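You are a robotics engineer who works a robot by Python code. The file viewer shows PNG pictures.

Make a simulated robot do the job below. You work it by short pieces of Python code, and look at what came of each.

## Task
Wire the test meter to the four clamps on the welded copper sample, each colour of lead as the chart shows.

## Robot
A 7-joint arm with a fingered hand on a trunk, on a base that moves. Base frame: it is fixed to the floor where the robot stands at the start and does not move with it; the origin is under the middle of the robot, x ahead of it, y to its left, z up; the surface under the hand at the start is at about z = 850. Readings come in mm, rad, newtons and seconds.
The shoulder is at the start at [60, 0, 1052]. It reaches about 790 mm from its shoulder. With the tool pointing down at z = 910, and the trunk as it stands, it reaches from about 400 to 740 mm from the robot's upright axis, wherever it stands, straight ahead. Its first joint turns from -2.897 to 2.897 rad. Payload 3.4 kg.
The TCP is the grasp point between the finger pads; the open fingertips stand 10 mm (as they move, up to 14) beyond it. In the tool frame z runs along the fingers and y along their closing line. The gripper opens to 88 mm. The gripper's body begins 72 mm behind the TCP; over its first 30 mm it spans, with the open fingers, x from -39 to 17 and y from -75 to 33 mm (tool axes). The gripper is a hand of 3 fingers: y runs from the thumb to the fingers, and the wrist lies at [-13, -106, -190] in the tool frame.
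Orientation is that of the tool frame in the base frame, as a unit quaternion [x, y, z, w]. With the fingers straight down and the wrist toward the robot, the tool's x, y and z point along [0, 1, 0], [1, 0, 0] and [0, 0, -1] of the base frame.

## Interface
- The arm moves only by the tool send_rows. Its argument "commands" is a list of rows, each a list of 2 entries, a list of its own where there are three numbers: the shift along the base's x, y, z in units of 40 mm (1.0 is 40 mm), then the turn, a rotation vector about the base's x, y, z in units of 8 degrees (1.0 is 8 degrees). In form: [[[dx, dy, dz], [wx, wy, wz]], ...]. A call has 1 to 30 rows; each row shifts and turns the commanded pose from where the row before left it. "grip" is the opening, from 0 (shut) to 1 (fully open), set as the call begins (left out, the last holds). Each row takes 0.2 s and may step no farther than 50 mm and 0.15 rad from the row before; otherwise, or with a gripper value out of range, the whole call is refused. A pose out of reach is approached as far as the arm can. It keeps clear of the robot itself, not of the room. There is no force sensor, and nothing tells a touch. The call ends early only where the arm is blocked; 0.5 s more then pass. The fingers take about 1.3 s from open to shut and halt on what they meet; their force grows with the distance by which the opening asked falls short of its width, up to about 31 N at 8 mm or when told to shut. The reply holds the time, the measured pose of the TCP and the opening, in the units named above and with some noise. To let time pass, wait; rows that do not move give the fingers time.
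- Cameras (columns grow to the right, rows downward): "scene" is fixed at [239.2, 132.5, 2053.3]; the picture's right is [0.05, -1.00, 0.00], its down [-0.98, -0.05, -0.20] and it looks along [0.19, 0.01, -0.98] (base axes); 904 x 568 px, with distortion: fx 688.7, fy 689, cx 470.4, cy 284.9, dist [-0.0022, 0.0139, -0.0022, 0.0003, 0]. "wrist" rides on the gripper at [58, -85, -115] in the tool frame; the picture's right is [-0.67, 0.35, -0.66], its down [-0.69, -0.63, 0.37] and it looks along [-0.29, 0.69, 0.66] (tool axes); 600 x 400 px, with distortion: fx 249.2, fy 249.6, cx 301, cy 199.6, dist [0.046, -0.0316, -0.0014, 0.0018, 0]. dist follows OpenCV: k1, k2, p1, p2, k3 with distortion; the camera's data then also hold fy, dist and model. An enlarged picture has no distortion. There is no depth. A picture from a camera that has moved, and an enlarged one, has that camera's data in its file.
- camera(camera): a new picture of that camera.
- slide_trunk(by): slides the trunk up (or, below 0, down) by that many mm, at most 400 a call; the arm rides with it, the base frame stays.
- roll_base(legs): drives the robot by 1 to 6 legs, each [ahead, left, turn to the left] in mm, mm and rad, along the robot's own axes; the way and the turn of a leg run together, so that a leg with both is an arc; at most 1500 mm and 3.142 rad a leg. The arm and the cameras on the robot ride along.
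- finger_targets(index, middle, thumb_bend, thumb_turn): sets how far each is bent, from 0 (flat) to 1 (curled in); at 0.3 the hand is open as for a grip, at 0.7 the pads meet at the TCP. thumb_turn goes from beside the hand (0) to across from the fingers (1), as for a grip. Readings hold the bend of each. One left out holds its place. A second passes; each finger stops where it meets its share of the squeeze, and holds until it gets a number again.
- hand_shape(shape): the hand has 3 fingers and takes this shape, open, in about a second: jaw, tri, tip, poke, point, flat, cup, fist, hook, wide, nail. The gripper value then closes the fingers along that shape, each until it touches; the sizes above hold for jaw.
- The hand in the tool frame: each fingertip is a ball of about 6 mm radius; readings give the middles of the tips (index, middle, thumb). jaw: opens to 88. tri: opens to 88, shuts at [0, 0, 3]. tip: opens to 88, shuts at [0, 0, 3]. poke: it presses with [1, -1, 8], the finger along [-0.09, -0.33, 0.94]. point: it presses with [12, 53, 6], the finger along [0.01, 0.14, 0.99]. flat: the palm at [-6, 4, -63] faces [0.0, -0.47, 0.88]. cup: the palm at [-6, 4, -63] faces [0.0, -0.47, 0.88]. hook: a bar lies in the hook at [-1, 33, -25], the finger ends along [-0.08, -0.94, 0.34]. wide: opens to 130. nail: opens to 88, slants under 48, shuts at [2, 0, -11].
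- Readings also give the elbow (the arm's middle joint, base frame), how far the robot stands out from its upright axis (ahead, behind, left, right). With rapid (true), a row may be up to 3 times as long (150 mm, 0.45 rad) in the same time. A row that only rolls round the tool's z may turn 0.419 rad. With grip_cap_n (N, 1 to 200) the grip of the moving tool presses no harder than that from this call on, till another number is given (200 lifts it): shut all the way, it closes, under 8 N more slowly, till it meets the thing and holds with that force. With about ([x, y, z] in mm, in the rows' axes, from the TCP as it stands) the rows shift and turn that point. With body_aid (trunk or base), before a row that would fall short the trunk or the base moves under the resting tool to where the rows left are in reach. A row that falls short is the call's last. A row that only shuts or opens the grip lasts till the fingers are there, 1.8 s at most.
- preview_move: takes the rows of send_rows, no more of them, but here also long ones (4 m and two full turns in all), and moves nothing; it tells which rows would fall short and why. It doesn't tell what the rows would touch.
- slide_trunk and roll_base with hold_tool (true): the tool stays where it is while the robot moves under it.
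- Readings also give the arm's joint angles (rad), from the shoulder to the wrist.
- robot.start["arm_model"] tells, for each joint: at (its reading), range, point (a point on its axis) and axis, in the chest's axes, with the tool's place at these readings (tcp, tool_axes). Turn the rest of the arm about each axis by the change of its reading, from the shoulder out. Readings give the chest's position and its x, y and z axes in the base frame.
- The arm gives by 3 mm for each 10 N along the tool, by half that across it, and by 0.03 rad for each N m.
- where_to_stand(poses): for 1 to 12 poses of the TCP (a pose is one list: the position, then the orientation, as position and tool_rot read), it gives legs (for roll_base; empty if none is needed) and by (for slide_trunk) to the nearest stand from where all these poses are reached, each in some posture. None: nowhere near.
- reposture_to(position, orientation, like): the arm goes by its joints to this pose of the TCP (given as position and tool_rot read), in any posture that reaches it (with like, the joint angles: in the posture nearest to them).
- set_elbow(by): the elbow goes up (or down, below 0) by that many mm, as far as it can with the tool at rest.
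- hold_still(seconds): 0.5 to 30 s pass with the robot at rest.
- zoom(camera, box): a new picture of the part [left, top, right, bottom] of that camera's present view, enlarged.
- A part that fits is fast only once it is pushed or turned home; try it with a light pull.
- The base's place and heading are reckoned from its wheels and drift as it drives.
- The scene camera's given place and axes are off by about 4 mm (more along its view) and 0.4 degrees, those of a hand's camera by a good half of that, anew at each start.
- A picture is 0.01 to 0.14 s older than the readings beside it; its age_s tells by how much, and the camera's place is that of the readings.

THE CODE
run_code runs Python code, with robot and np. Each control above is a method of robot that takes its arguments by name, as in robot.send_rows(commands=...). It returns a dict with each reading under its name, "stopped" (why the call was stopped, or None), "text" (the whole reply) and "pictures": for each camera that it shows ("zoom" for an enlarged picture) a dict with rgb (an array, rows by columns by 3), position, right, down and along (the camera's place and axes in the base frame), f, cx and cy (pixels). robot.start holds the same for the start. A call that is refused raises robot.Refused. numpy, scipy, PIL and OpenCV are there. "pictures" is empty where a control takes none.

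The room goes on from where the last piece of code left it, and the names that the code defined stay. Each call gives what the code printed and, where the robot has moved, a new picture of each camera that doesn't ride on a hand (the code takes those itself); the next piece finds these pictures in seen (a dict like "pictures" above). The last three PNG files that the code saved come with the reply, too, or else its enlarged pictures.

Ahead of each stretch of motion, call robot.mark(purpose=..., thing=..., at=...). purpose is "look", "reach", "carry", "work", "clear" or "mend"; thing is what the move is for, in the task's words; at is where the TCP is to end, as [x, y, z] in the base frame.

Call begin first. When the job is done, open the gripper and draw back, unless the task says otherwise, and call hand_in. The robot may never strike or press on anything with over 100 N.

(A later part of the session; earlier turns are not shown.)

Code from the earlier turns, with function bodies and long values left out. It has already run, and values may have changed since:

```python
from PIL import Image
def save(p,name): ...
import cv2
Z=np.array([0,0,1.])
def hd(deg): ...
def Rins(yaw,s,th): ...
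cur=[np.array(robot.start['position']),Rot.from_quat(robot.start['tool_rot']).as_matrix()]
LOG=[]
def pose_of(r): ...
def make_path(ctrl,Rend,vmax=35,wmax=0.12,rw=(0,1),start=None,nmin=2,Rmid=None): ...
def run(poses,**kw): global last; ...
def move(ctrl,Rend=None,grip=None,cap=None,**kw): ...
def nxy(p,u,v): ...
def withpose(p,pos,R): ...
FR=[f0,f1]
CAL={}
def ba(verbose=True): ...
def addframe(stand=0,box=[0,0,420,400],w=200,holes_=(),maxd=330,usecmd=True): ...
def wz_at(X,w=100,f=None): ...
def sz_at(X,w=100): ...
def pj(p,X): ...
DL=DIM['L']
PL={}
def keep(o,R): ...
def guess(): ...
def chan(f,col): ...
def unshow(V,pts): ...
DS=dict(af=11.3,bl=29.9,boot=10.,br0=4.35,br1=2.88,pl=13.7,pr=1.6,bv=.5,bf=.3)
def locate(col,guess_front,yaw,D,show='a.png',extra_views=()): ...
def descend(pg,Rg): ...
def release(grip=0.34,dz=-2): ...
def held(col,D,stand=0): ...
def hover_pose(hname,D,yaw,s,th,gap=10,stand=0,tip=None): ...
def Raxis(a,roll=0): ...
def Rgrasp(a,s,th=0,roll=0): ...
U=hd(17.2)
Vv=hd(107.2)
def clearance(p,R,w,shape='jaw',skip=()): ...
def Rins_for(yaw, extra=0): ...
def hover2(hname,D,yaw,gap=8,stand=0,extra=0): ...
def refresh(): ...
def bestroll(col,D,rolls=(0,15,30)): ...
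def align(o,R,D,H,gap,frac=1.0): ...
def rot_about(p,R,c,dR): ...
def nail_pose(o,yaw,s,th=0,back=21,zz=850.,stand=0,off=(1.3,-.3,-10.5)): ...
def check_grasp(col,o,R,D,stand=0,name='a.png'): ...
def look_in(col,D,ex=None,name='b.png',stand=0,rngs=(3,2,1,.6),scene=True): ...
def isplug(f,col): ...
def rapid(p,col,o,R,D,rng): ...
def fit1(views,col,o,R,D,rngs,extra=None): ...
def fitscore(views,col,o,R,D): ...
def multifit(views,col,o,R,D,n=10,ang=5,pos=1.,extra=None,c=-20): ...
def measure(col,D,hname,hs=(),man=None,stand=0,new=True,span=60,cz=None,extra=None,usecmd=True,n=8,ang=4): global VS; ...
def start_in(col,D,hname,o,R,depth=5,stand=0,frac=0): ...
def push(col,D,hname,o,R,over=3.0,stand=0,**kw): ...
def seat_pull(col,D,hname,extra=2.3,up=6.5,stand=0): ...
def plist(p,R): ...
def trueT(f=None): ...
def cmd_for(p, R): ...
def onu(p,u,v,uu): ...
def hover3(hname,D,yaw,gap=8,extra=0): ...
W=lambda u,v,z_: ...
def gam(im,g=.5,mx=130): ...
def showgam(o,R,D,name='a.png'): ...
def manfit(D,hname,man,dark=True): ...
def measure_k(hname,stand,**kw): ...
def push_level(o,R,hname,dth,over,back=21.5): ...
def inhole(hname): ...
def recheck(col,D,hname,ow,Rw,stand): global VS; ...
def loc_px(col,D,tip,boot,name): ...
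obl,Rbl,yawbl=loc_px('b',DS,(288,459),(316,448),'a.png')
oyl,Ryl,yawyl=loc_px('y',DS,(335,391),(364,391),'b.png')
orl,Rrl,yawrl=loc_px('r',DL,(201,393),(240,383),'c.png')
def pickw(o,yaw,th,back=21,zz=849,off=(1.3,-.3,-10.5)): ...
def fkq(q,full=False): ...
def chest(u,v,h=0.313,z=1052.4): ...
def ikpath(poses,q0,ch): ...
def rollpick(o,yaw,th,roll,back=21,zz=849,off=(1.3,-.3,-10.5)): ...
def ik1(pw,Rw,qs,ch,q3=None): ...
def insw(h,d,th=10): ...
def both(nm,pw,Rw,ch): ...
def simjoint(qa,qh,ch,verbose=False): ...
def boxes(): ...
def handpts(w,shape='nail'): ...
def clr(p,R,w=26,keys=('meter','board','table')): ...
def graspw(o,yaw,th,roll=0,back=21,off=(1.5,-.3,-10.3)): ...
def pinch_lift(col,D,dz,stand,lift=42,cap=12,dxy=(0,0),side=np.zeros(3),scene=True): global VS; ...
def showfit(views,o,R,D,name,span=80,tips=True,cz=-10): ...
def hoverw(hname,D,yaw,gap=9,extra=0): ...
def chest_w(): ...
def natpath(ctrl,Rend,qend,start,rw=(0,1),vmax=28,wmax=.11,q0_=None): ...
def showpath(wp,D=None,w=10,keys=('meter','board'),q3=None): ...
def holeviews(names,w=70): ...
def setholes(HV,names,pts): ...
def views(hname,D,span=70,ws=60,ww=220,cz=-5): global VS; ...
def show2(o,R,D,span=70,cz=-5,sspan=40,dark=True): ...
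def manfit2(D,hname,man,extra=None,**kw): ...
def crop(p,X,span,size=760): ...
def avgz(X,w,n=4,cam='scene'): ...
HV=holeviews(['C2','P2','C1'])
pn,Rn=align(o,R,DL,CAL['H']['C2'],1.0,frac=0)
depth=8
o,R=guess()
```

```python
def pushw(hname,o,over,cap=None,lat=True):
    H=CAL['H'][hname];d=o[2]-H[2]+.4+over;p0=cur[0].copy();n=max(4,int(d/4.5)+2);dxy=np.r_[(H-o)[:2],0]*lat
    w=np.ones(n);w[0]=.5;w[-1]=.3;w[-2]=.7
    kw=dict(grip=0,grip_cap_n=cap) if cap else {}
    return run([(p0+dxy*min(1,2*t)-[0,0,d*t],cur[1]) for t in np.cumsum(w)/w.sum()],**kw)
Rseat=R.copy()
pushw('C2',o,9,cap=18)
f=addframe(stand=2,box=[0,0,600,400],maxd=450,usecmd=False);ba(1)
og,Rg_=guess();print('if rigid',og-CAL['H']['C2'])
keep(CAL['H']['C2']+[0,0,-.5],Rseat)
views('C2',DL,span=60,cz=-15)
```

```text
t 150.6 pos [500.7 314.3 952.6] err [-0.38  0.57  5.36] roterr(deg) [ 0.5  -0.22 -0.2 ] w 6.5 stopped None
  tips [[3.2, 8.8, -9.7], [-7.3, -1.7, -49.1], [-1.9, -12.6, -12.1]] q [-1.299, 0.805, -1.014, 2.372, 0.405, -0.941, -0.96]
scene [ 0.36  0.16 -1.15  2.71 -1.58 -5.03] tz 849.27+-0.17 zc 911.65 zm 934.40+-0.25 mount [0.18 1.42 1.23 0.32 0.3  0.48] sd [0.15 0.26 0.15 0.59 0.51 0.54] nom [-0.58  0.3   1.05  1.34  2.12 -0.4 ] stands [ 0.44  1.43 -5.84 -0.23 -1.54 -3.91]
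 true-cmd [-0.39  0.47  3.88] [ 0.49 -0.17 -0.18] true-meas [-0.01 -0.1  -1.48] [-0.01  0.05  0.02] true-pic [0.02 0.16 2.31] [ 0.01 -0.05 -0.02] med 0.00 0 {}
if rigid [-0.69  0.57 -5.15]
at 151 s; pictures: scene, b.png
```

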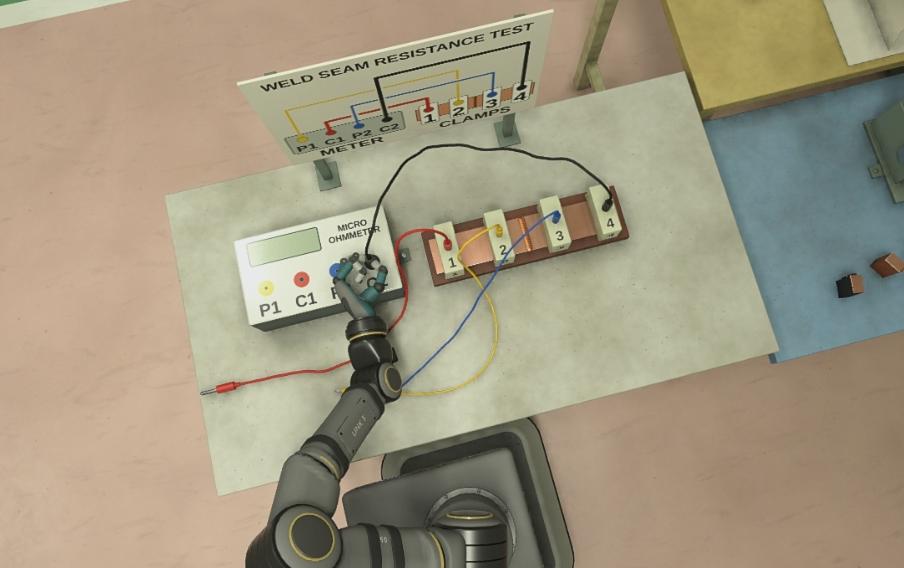

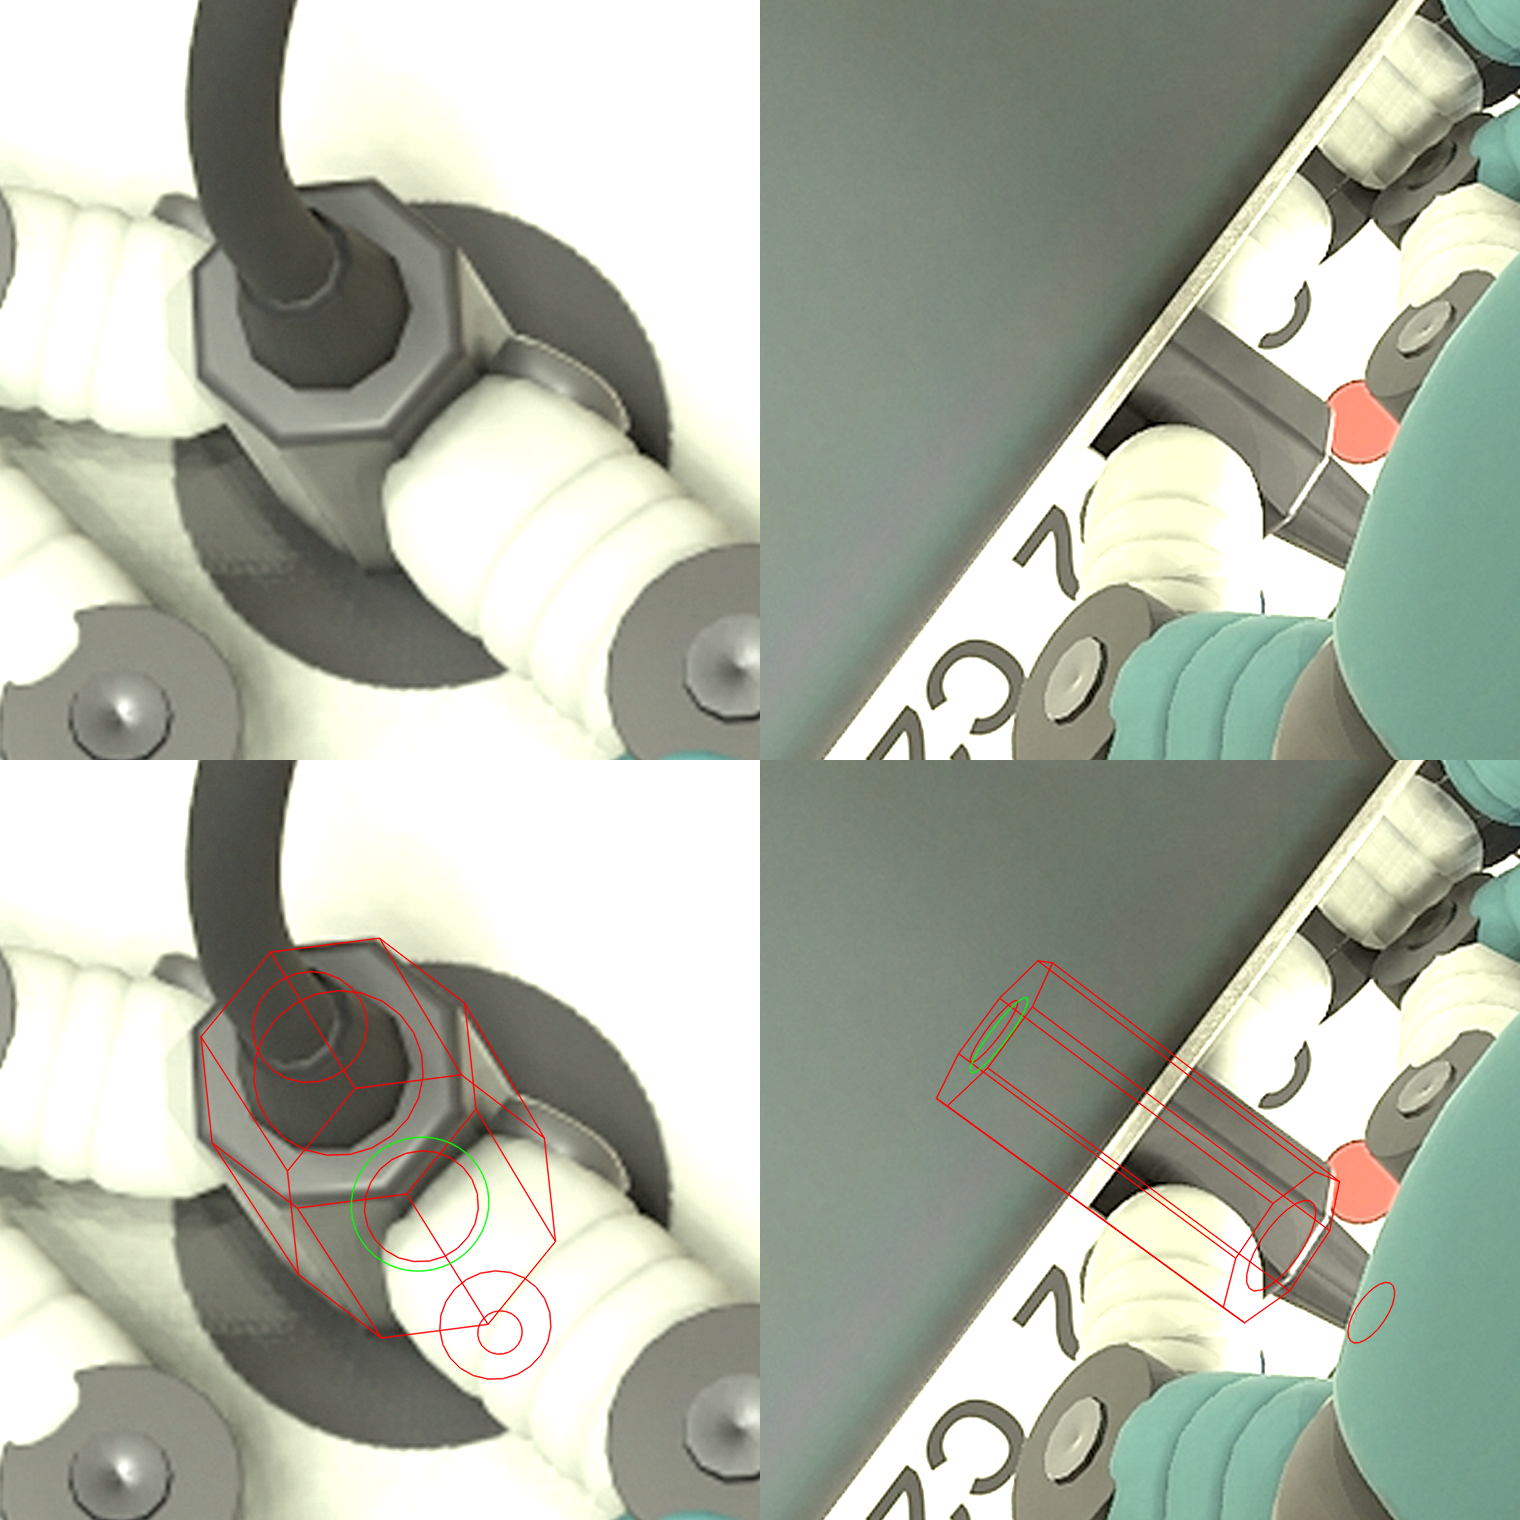

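```python
from scipy.ndimage import map_coordinates
def edge_obs(f,u0=509.3,z0=933.5,vs=np.arange(116,366,4.),rng=4):
    # dark (front face) -> light (top) boundary of the meter, as unit rays in the camera frame
    out=[]
    for p0 in f['pics']:
        p=withpose(p0,*f['cam']);g=cv2.GaussianBlur(cv2.cvtColor(p['rgb'],cv2.COLOR_RGB2GRAY).astype(float),(0,0),.8)
        for v in vs:
            X=W(u0,v,z0);d=X-p['position']
            if d@p['along']<20: continue
            n=np.cross(Vv,d);n/=np.linalg.norm(n)
            if n@(Z+U)<0: n=-n
            s=np.linspace(-rng,rng,161);uv=pj(p,X+s[:,None]*n)
            if uv.min()<3 or uv[:,0].max()>g.shape[1]-4 or uv[:,1].max()>g.shape[0]-4: continue
            a=map_coordinates(g,[uv[:,1],uv[:,0]],order=1);lo=a[:15].mean()
            if lo>110 or a[:15].std()>6 or a.max()-lo<50: continue
            i=np.argmax(a>lo+30);t=(lo+30-a[i-1])/(a[i]-a[i-1]);q=uv[i-1]+t*(uv[i]-uv[i-1]);out.append(np.r_[nxy(p,*q),v])
    return np.array(out)
def edge_off(f,E,u0,z0,sl=0):
    cp,cR=f['cam'];d=np.c_[E[:,:2],np.ones(len(E))]@cR.T;du,dv,dz=d@U,d@Vv,d[:,2];n=np.hypot(du,dz)
    return ((z0-cp[2])*du-(u0+sl*(E[:,2]-240)-cp@U)*dz)/n
idx=[i for i,f in enumerate(FR) if f['stand']==2]
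EO={i:edge_obs(FR[i]) for i in idx}
for i in idx:
    if len(EO[i])>3:
        e=edge_off(FR[i],EO[i],509.3,933.5);print(i,list(FR[i]['H']),'cam u%.0f z%.0f'%(FR[i]['cam'][0]@U,FR[i]['cam'][0][2]),len(e),'med %.2f mad %.2f'%(np.median(e),np.median(abs(e-np.median(e)))),np.polyfit(EO[i][:,2]-240,e,1)*[100,1])
```

```text
49 ['P1', 'C1', 'P2'] cam u468 z1154 100 med -0.77 mad 0.09 [-0.35 -0.79]
52 ['C2', 'P2', 'C1'] cam u423 z962 24 med 1.08 mad 0.03 [-0.07  1.02]
53 ['C2', 'P2', 'C1'] cam u426 z946 25 med 1.50 mad 0.05 [-0.1   1.44]
54 [] cam u425 z936 29 med 1.14 mad 0.04 [0.05 1.18]
55 [] cam u425 z908 58 med 2.23 mad 0.12 [0.22 2.32]
at 151 s; pictures: none, as the robot has not moved
```

```python
o,R=manfit2(DL,'C2',[dict(body=[(345,180),(415,212),(191,315),(245,462),(275,505),(335,552),(490,296)],base=[(411,308),(343,389),(297,387),(241,320),(398,258)],top=[(347,265),(325,298),(292,308)]),
 dict(body=[(1230,331),(1290,376),(1333,435),(1095,452)],boot=[(1350,480),(1310,556)],rear=[(1328,437),(1305,490),(1283,523)])],span=60,cz=-15,extra=lambda o,R:np.r_[(o[:2]-CAL['H']['C2'][:2])/.4,R[:2,2]/.015])
```

```text
o [493.8  312.23 933.55] axis [-0.032, -0.012, -0.999] tip [492.85 311.89 903.67] sd [0.17 0.15 0.04] [(7, 0.23), (5, 0.11), (3, 0.16), (4, 0.17), (2, 0.35), (3, 0.14)] {}
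TIP-HOLE [ -1.57  -0.09 -30.73] front-hole [-0.62  0.26 -0.85] in tool [18.47 -2.   -5.3 ] [0.992, -0.048, 0.117]
   tip along -16.2 off [ 0.78 10.02 -2.5 ]   tip along -20.5 off [ -0.04 -11.59  -4.39]
at 151 s; pictures: b.png
```

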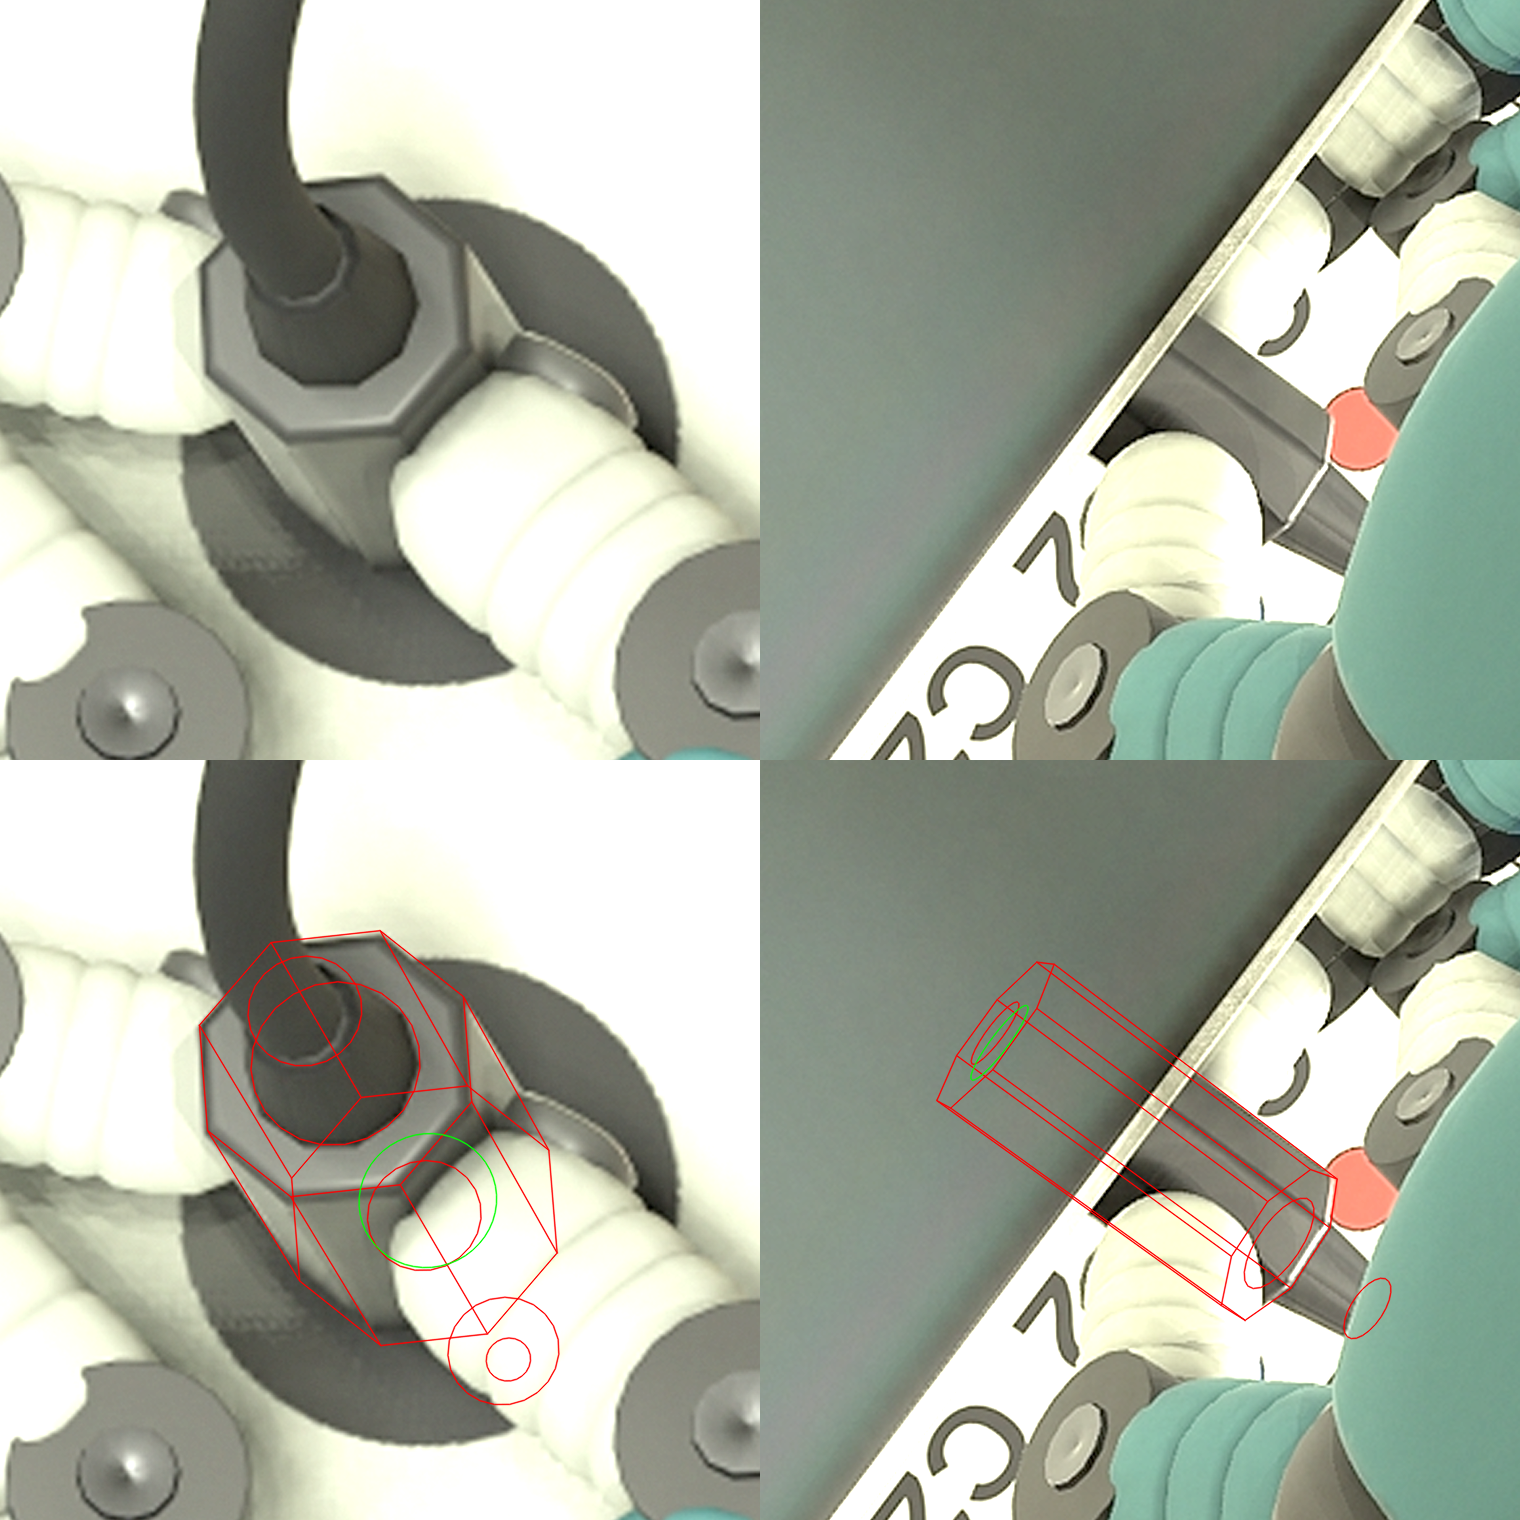

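```python
oS,RS=o.copy(),R.copy()
p0=cur[0].copy()
run([(p0+[0,0,d],cur[1]) for d in (3,8,10.2)])
f=addframe(stand=2,box=[0,0,600,400],maxd=450,usecmd=False);ba(1)
def edgechk(f=None):
    f=FR[-1] if f is None else f;E=edge_obs(f)
    if len(E)<4: print('no edge');return 0
    e=np.median(edge_off(f,E,509.3,933.5));cp=f['cam'][0];al=np.arctan2(cp[2]-934,509.3-cp@U);pred=1.6*np.cos(al)-1.07*np.sin(al)
    print('edge: camera really higher by %.2f'%((e-pred)/np.cos(al)));return (e-pred)/np.cos(al)
edgechk()
keep(oS,RS);print(PL['o'])
views('C2',DL,span=60,cz=-15)
```

```text
t 151.6 pos [501.  314.  955.5] err [-0.08  0.27 -1.94] roterr(deg) [ 0.19  0.33 -0.24] w 6.6 stopped None
  tips [[3.5, 7.3, -9.7], [-7.3, -1.7, -49.1], [0.7, -12.8, -10.5]] q [-1.314, 0.782, -1.035, 2.381, 0.391, -0.922, -0.972]
scene [ 0.36  0.16 -1.14  2.71 -1.58 -5.03] tz 849.27+-0.17 zc 911.65 zm 934.40+-0.25 mount [0.19 1.42 1.24 0.3  0.3  0.46] sd [0.15 0.26 0.15 0.59 0.51 0.54] nom [-0.55  0.29  1.06  1.3   2.13 -0.43] stands [ 0.44  1.43 -5.83 -0.23 -1.53 -3.9 ]
 true-cmd [ 0.05  0.2  -3.03] [ 0.15  0.31 -0.16] true-meas [ 0.12 -0.07 -1.09] [-0.04 -0.02  0.08] true-pic [-0.19  0.11  1.71] [ 0.04  0.02 -0.08] med 0.00 0 {}
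edge: camera really higher by -0.02
[21.84 -1.81 -5.21]
at 152 s; pictures: scene, b.png
```

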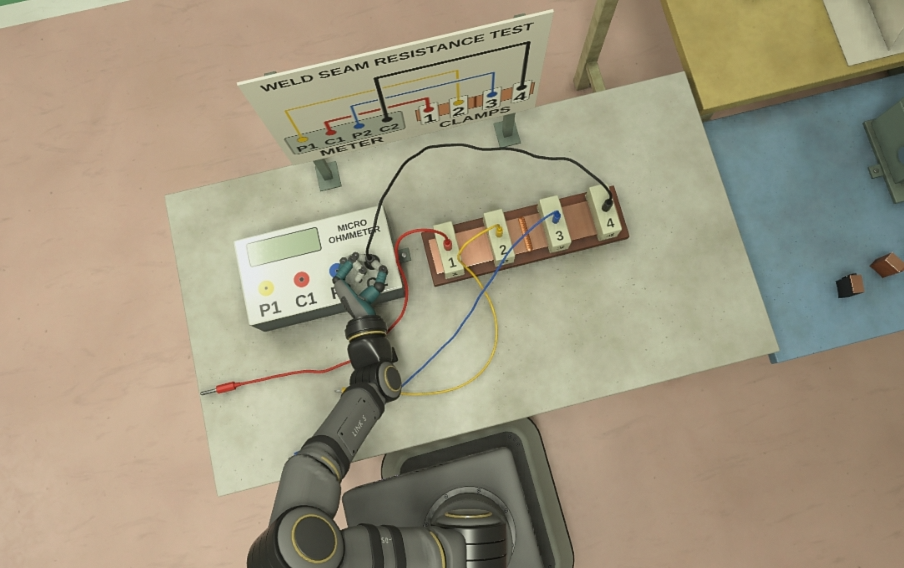

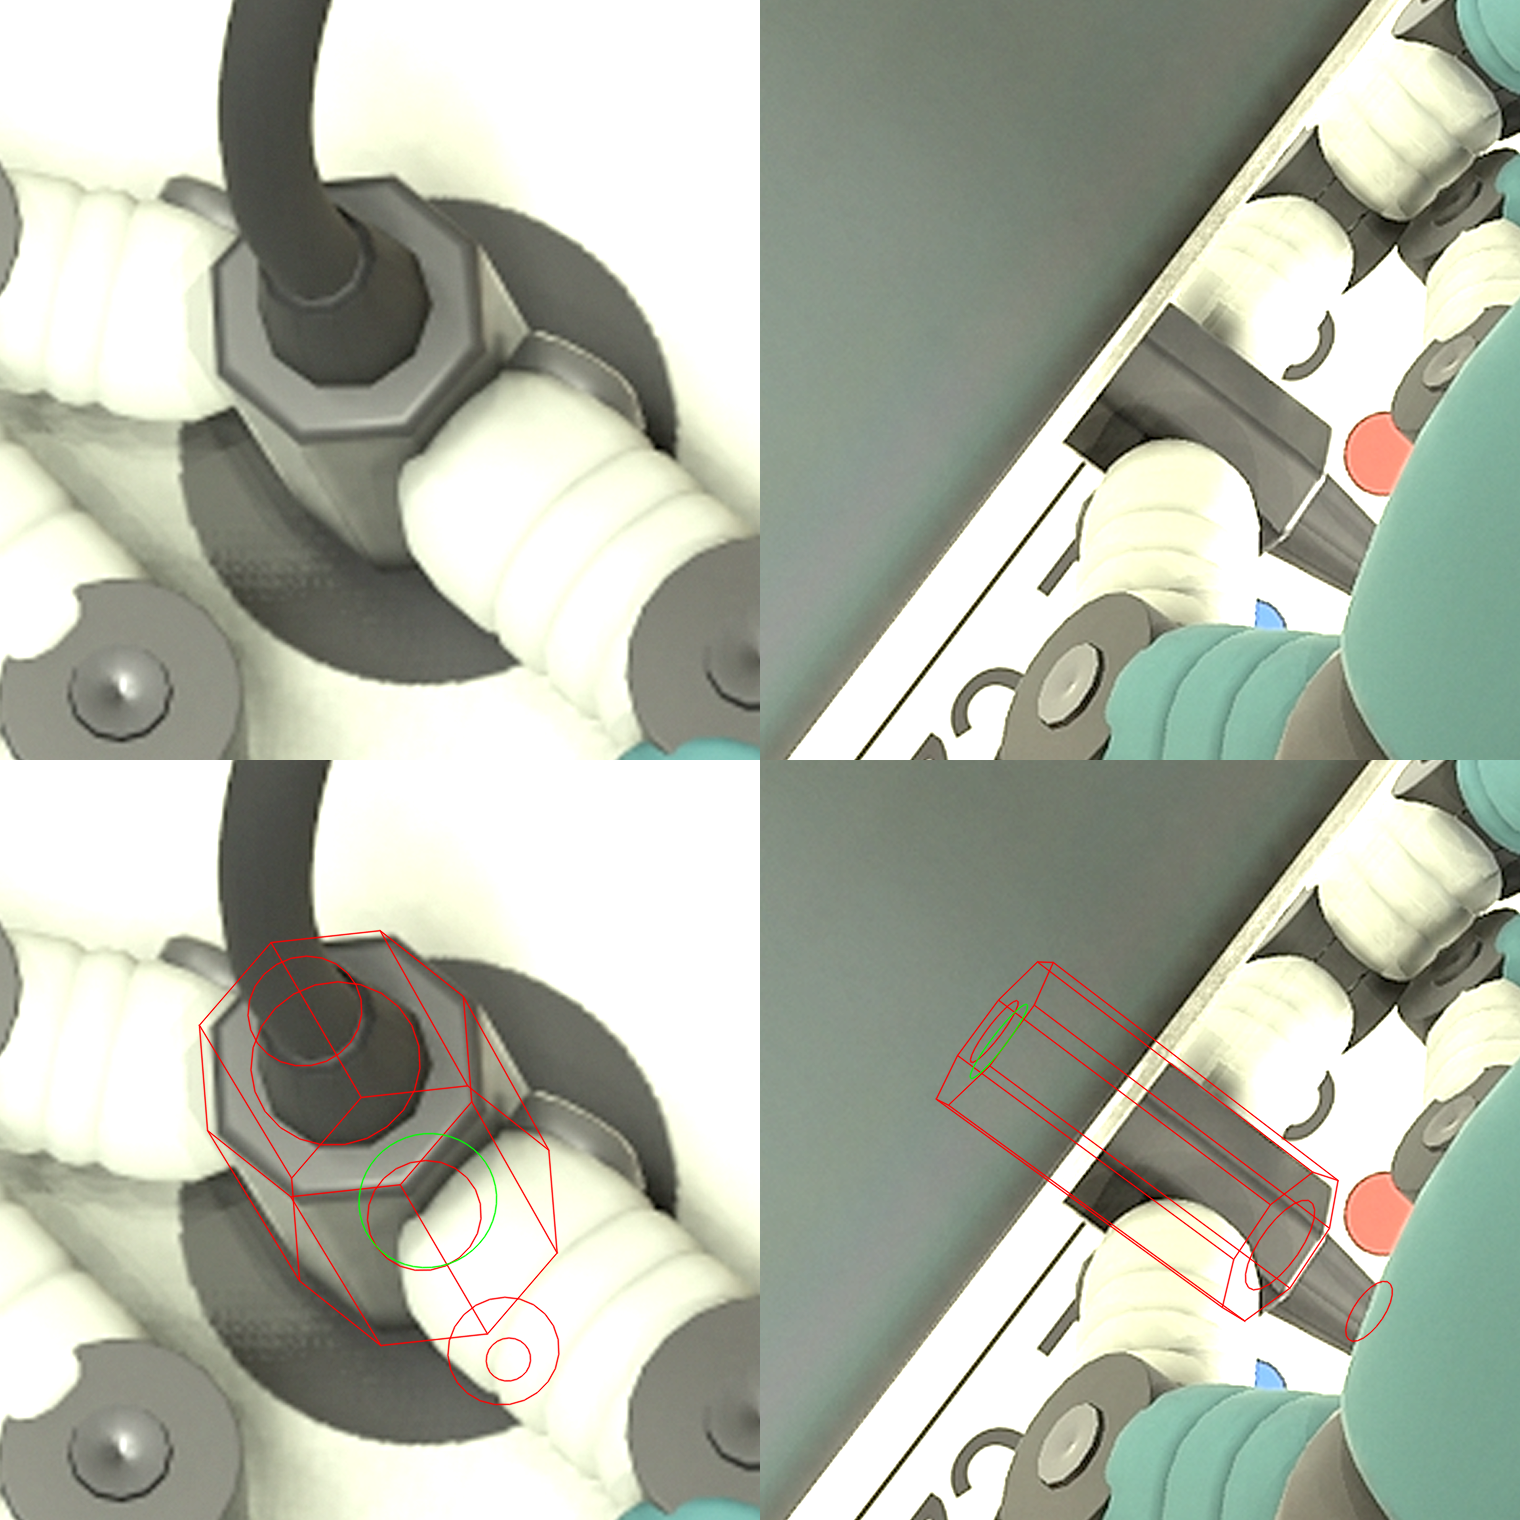

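```python
def insw(h,d,th=10):
    R=Rins(d,1,th);return CAL['H'][h]+[0,0,21]+R@[-1.3,.3,10.5],R
for ub,vb in ((-30,45),(-50,60),(20,-10),(-10,20)):
    ch=chest(ub,vb);print(ub,vb)
    for nm,(p_,R_),q_ in (('b',graspw(obl,yawbl,10),[-1.4,.3,-.6,2.4,1,-.2,-.2]),('y',graspw(oyl,yawyl,10),[-1.4,.3,-.6,2.4,1,-.2,-.2]),('r',graspw(orl,yawrl,10),[-1.4,.8,-.6,1.6,0.3,.2,.7]),('P2',insw('P2',-15),[-1,.7,-.6,2,.5,-.8,-1.3]),('C1',insw('C1',-10),[-1,.7,-.6,2,.5,-.8,-1.3]),('P1',insw('P1',-8),[-1,.7,-.6,2,.5,-.8,-1.3])):
        q,e=ik1(p_,R_,q_,ch,q3=-.8);print('   ',nm,np.round(q,2).tolist(),round(e,1))
```

```text
-30 45
    b [-1.72, 0.43, -0.8, 2.36, 0.94, -0.12, -0.0] 0.0
    y [-1.42, 0.44, -0.8, 2.35, 1.37, -0.14, -0.35] 0.0
    r [-1.43, 0.97, -0.8, 1.52, 0.44, 0.36, 0.76] 0.0
    P2 [-1.16, 0.82, -0.8, 1.97, 0.49, -0.72, -1.2] 0.0
    C1 [-1.23, 0.87, -0.8, 1.87, 0.52, -0.66, -1.21] 0.0
    P1 [-1.29, 0.95, -0.8, 1.71, 0.68, -0.57, -1.32] 0.0
-50 60
    b [-1.63, 0.43, -0.8, 2.36, 0.46, -0.11, 0.4] 0.0
    y [-1.33, 0.46, -0.8, 2.32, 1.05, -0.09, -0.09] 0.0
    r [-1.37, 0.97, -0.8, 1.51, 0.53, 0.35, 0.63] 0.0
    P2 [-1.09, 0.85, -0.8, 1.92, 0.41, -0.71, -1.14] 0.0
    C1 [-1.16, 0.9, -0.8, 1.82, 0.44, -0.66, -1.15] 0.0
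    P1 [-1.22, 0.97, -0.8, 1.68, 0.59, -0.56, -1.25] 0.0
20 -10
    b [-1.93, 0.51, -0.8, 2.26, 2.03, -0.17, -0.88] 0.0
    y [-1.67, 0.45, -0.8, 2.34, 1.96, -0.25, -0.73] 0.0
    r [-1.55, 1.02, -0.8, 1.42, 0.26, 0.46, 1.06] 0.0
    P2 [-1.38, 0.78, -0.8, 2.03, 0.78, -0.72, -1.4] 0.0
    C1 [-1.43, 0.86, -0.8, 1.89, 0.82, -0.65, -1.42] 0.0
    P1 [-1.46, 0.96, -0.8, 1.7, 1.01, -0.56, -1.57] 0.0
-10 20
    b [-1.81, 0.46, -0.8, 2.32, 1.5, -0.12, -0.47] 0.0
    y [-1.53, 0.44, -0.8, 2.35, 1.69, -0.18, -0.59] 0.0
    r [-1.48, 0.99, -0.8, 1.48, 0.35, 0.4, 0.9] 0.0
    P2 [-1.25, 0.8, -0.8, 1.99, 0.61, -0.71, -1.29] 0.0
    C1 [-1.31, 0.87, -0.8, 1.88, 0.65, -0.65, -1.3] 0.0
    P1 [-1.36, 0.96, -0.8, 1.71, 0.82, -0.56, -1.43] 0.0
at 152 s; pictures: none, as the robot has not moved
```

```python
zt=cur[1][:,2].copy();zt[2]=0;zt/=np.linalg.norm(zt)
p1=cur[0]+[0,0,-1.8];pe=p1-62*zt+[0,0,48]
robot.mark(purpose='clear',thing='black plug in socket C2',at=[float(x) for x in pe])
release(0.34,-1.8)
run(make_path([p1-30*zt+[0,0,5],pe],cur[1],vmax=28),grip=0.34)
f=addframe(stand=2,box=[0,0,600,400],maxd=450,usecmd=False);ba(1)
p=wz_at(CAL['H']['C2']+[0,0,12],110);save(p,'a.png')
```

```text
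t 152.7 pos [501.3 314.3 955. ] err [ 0.22  0.57 -0.64] roterr(deg) [ 0.05  0.03 -0.17] w 30.4 stopped None
  tips [[1.0, 20.7, -12.1], [-7.0, -3.3, -43.8], [1.2, -22.6, -11.1]] q [-1.311, 0.787, -1.03, 2.382, 0.394, -0.93, -0.969]
t 154.4 pos [ 443.7  335.7 1002.2] err [ 0.27 -0.85 -1.44] roterr(deg) [ 0.24  0.15 -0.17] w 29.9 stopped None
  tips [[1.0, 20.7, -12.1], [-6.9, -3.3, -40.0], [0.9, -20.9, -10.4]] q [-1.752, 0.529, -1.279, 2.52, 0.599, -0.819, -1.285]
scene [ 0.36  0.16 -1.14  2.71 -1.58 -5.03] tz 849.27+-0.17 zc 911.65 zm 934.40+-0.25 mount [0.2  1.42 1.24 0.3  0.32 0.44] sd [0.15 0.26 0.15 0.58 0.5  0.54] nom [-0.52  0.29  1.06  1.29  2.15 -0.49] stands [ 0.44  1.43 -5.83 -0.23 -1.53 -3.9 ]
 true-cmd [ 0.11 -0.63 -2.31] [ 0.18  0.2  -0.14] true-meas [-0.16  0.22 -0.88] [-0.06  0.05  0.04] true-pic [ 0.24 -0.34  1.37] [ 0.06 -0.05 -0.04] med 0.00 0 {}
at 154 s; pictures: scene, a.png
```

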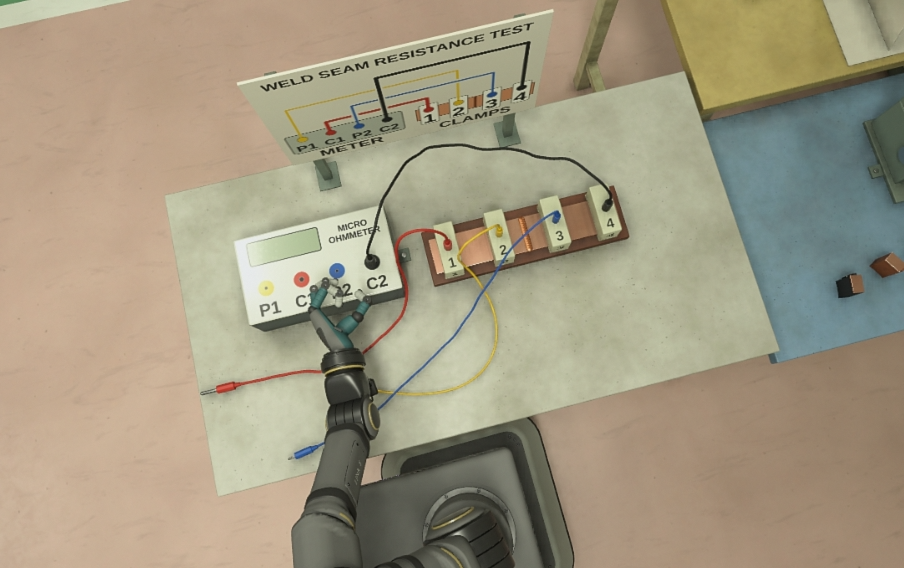

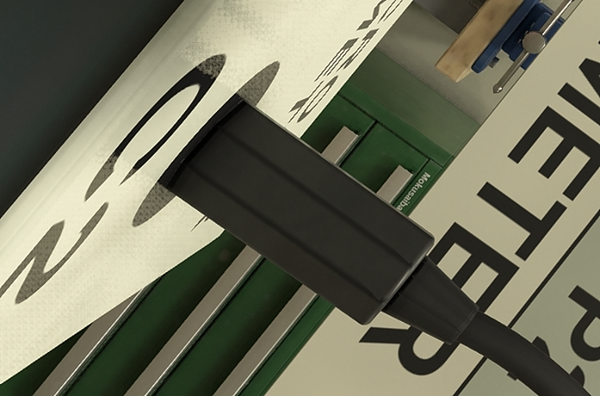

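```python
obl,Rbl,yawbl=locate('b',obl,yawbl,DS,show='a.png');LASTS=sz_at(obl-10*hd(yawbl),100)
print(obl,yawbl)
pg,Rg=graspw(obl,yawbl,10,0,back=21)
robot.mark(purpose='reach',thing='blue lead, free plug',at=[float(x) for x in pg])
r=robot.roll_base(legs=[[-70,-55,0]]);last=r;LOG.append(r);cur[0],cur[1]=pose_of(r);print(r['text'])
f=addframe(stand=3,box=[0,0,600,400],maxd=450,usecmd=False);ba(1)
w=robot.camera(camera='wrist')['pictures']['wrist'];Image.fromarray(cv2.resize(w['rgb'],None,fx=2,fy=2,interpolation=cv2.INTER_CUBIC)).save('b.png')
HV=holeviews(['P2','C1','P1'],w=50)
```

```text
o [170.02 428.67 856.18] axis [-0.445, 0.895, 0.002] tip [163.92 440.94 856.2 ] sd [0.05 0.09 0.32] [(271, 0.03)] {}
o [170.05 428.65 856.19] axis [-0.445, 0.896, 0.002] tip [163.95 440.92 856.23] sd [0.05 0.09 0.32] [(263, 0.05)] {}
[170.02 428.67 856.18] 116.43734454736935
clock: 155.9
position: [392.5, 261.5, 1003.4]
tool_rot: [0.15, 0.742, -0.118, 0.643]
width: 29.9
shape: nail
bend: [0.67, 0.93, 0.48, 1.0]
fingertips: [[1.0, 20.7, -12.1], [-6.9, -3.3, -40.0], [0.9, -20.9, -10.4]]
joint angles: [-1.754, 0.529, -1.281, 2.52, 0.6, -0.819, -1.285]
elbow: [-25.3, 193.4, 1272.1]
trunk travel left (down, up): [-526.0, 64.0]
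robot x, y, heading: [-41.6, 35.8, 0.311]
stands out: [505.0, 268.0, 269.0, 267.0]
chest position: [-45.0, 37.6, 1052.7]
chest axes: [[0.951, 0.3092, 0.0005], [-0.3092, 0.951, -0.001], [-0.0008, 0.0008, 1.0]]
scene [ 0.35  0.15 -1.15  2.71 -1.58 -5.01] tz 849.27+-0.17 zc 911.65 zm 934.40+-0.25 mount [0.2  1.42 1.24 0.29 0.32 0.4 ] sd [0.15 0.26 0.15 0.58 0.5  0.54] nom [-0.49  0.3   1.06  1.25  2.15 -0.5 ] stands [ 0.44  1.43 -5.83 -0.24 -1.53 -3.91 -0.03 -1.75 -1.31]
 true-cmd [ 0.23  0.45 -0.97] [-0.06 -0.01  0.06] true-meas [ 0.23  0.45 -0.97] [-0.06 -0.01  0.06] true-pic [-0.36 -0.7   1.61] [-0.07  0.07 -0.06] med 0.17 14 {}
P2 [450.46 295.1 ]
C1 [449.52 295.23]
P1 [449.64 295.76]
at 156 s; pictures: scene, a.png, b.png, c.png
```

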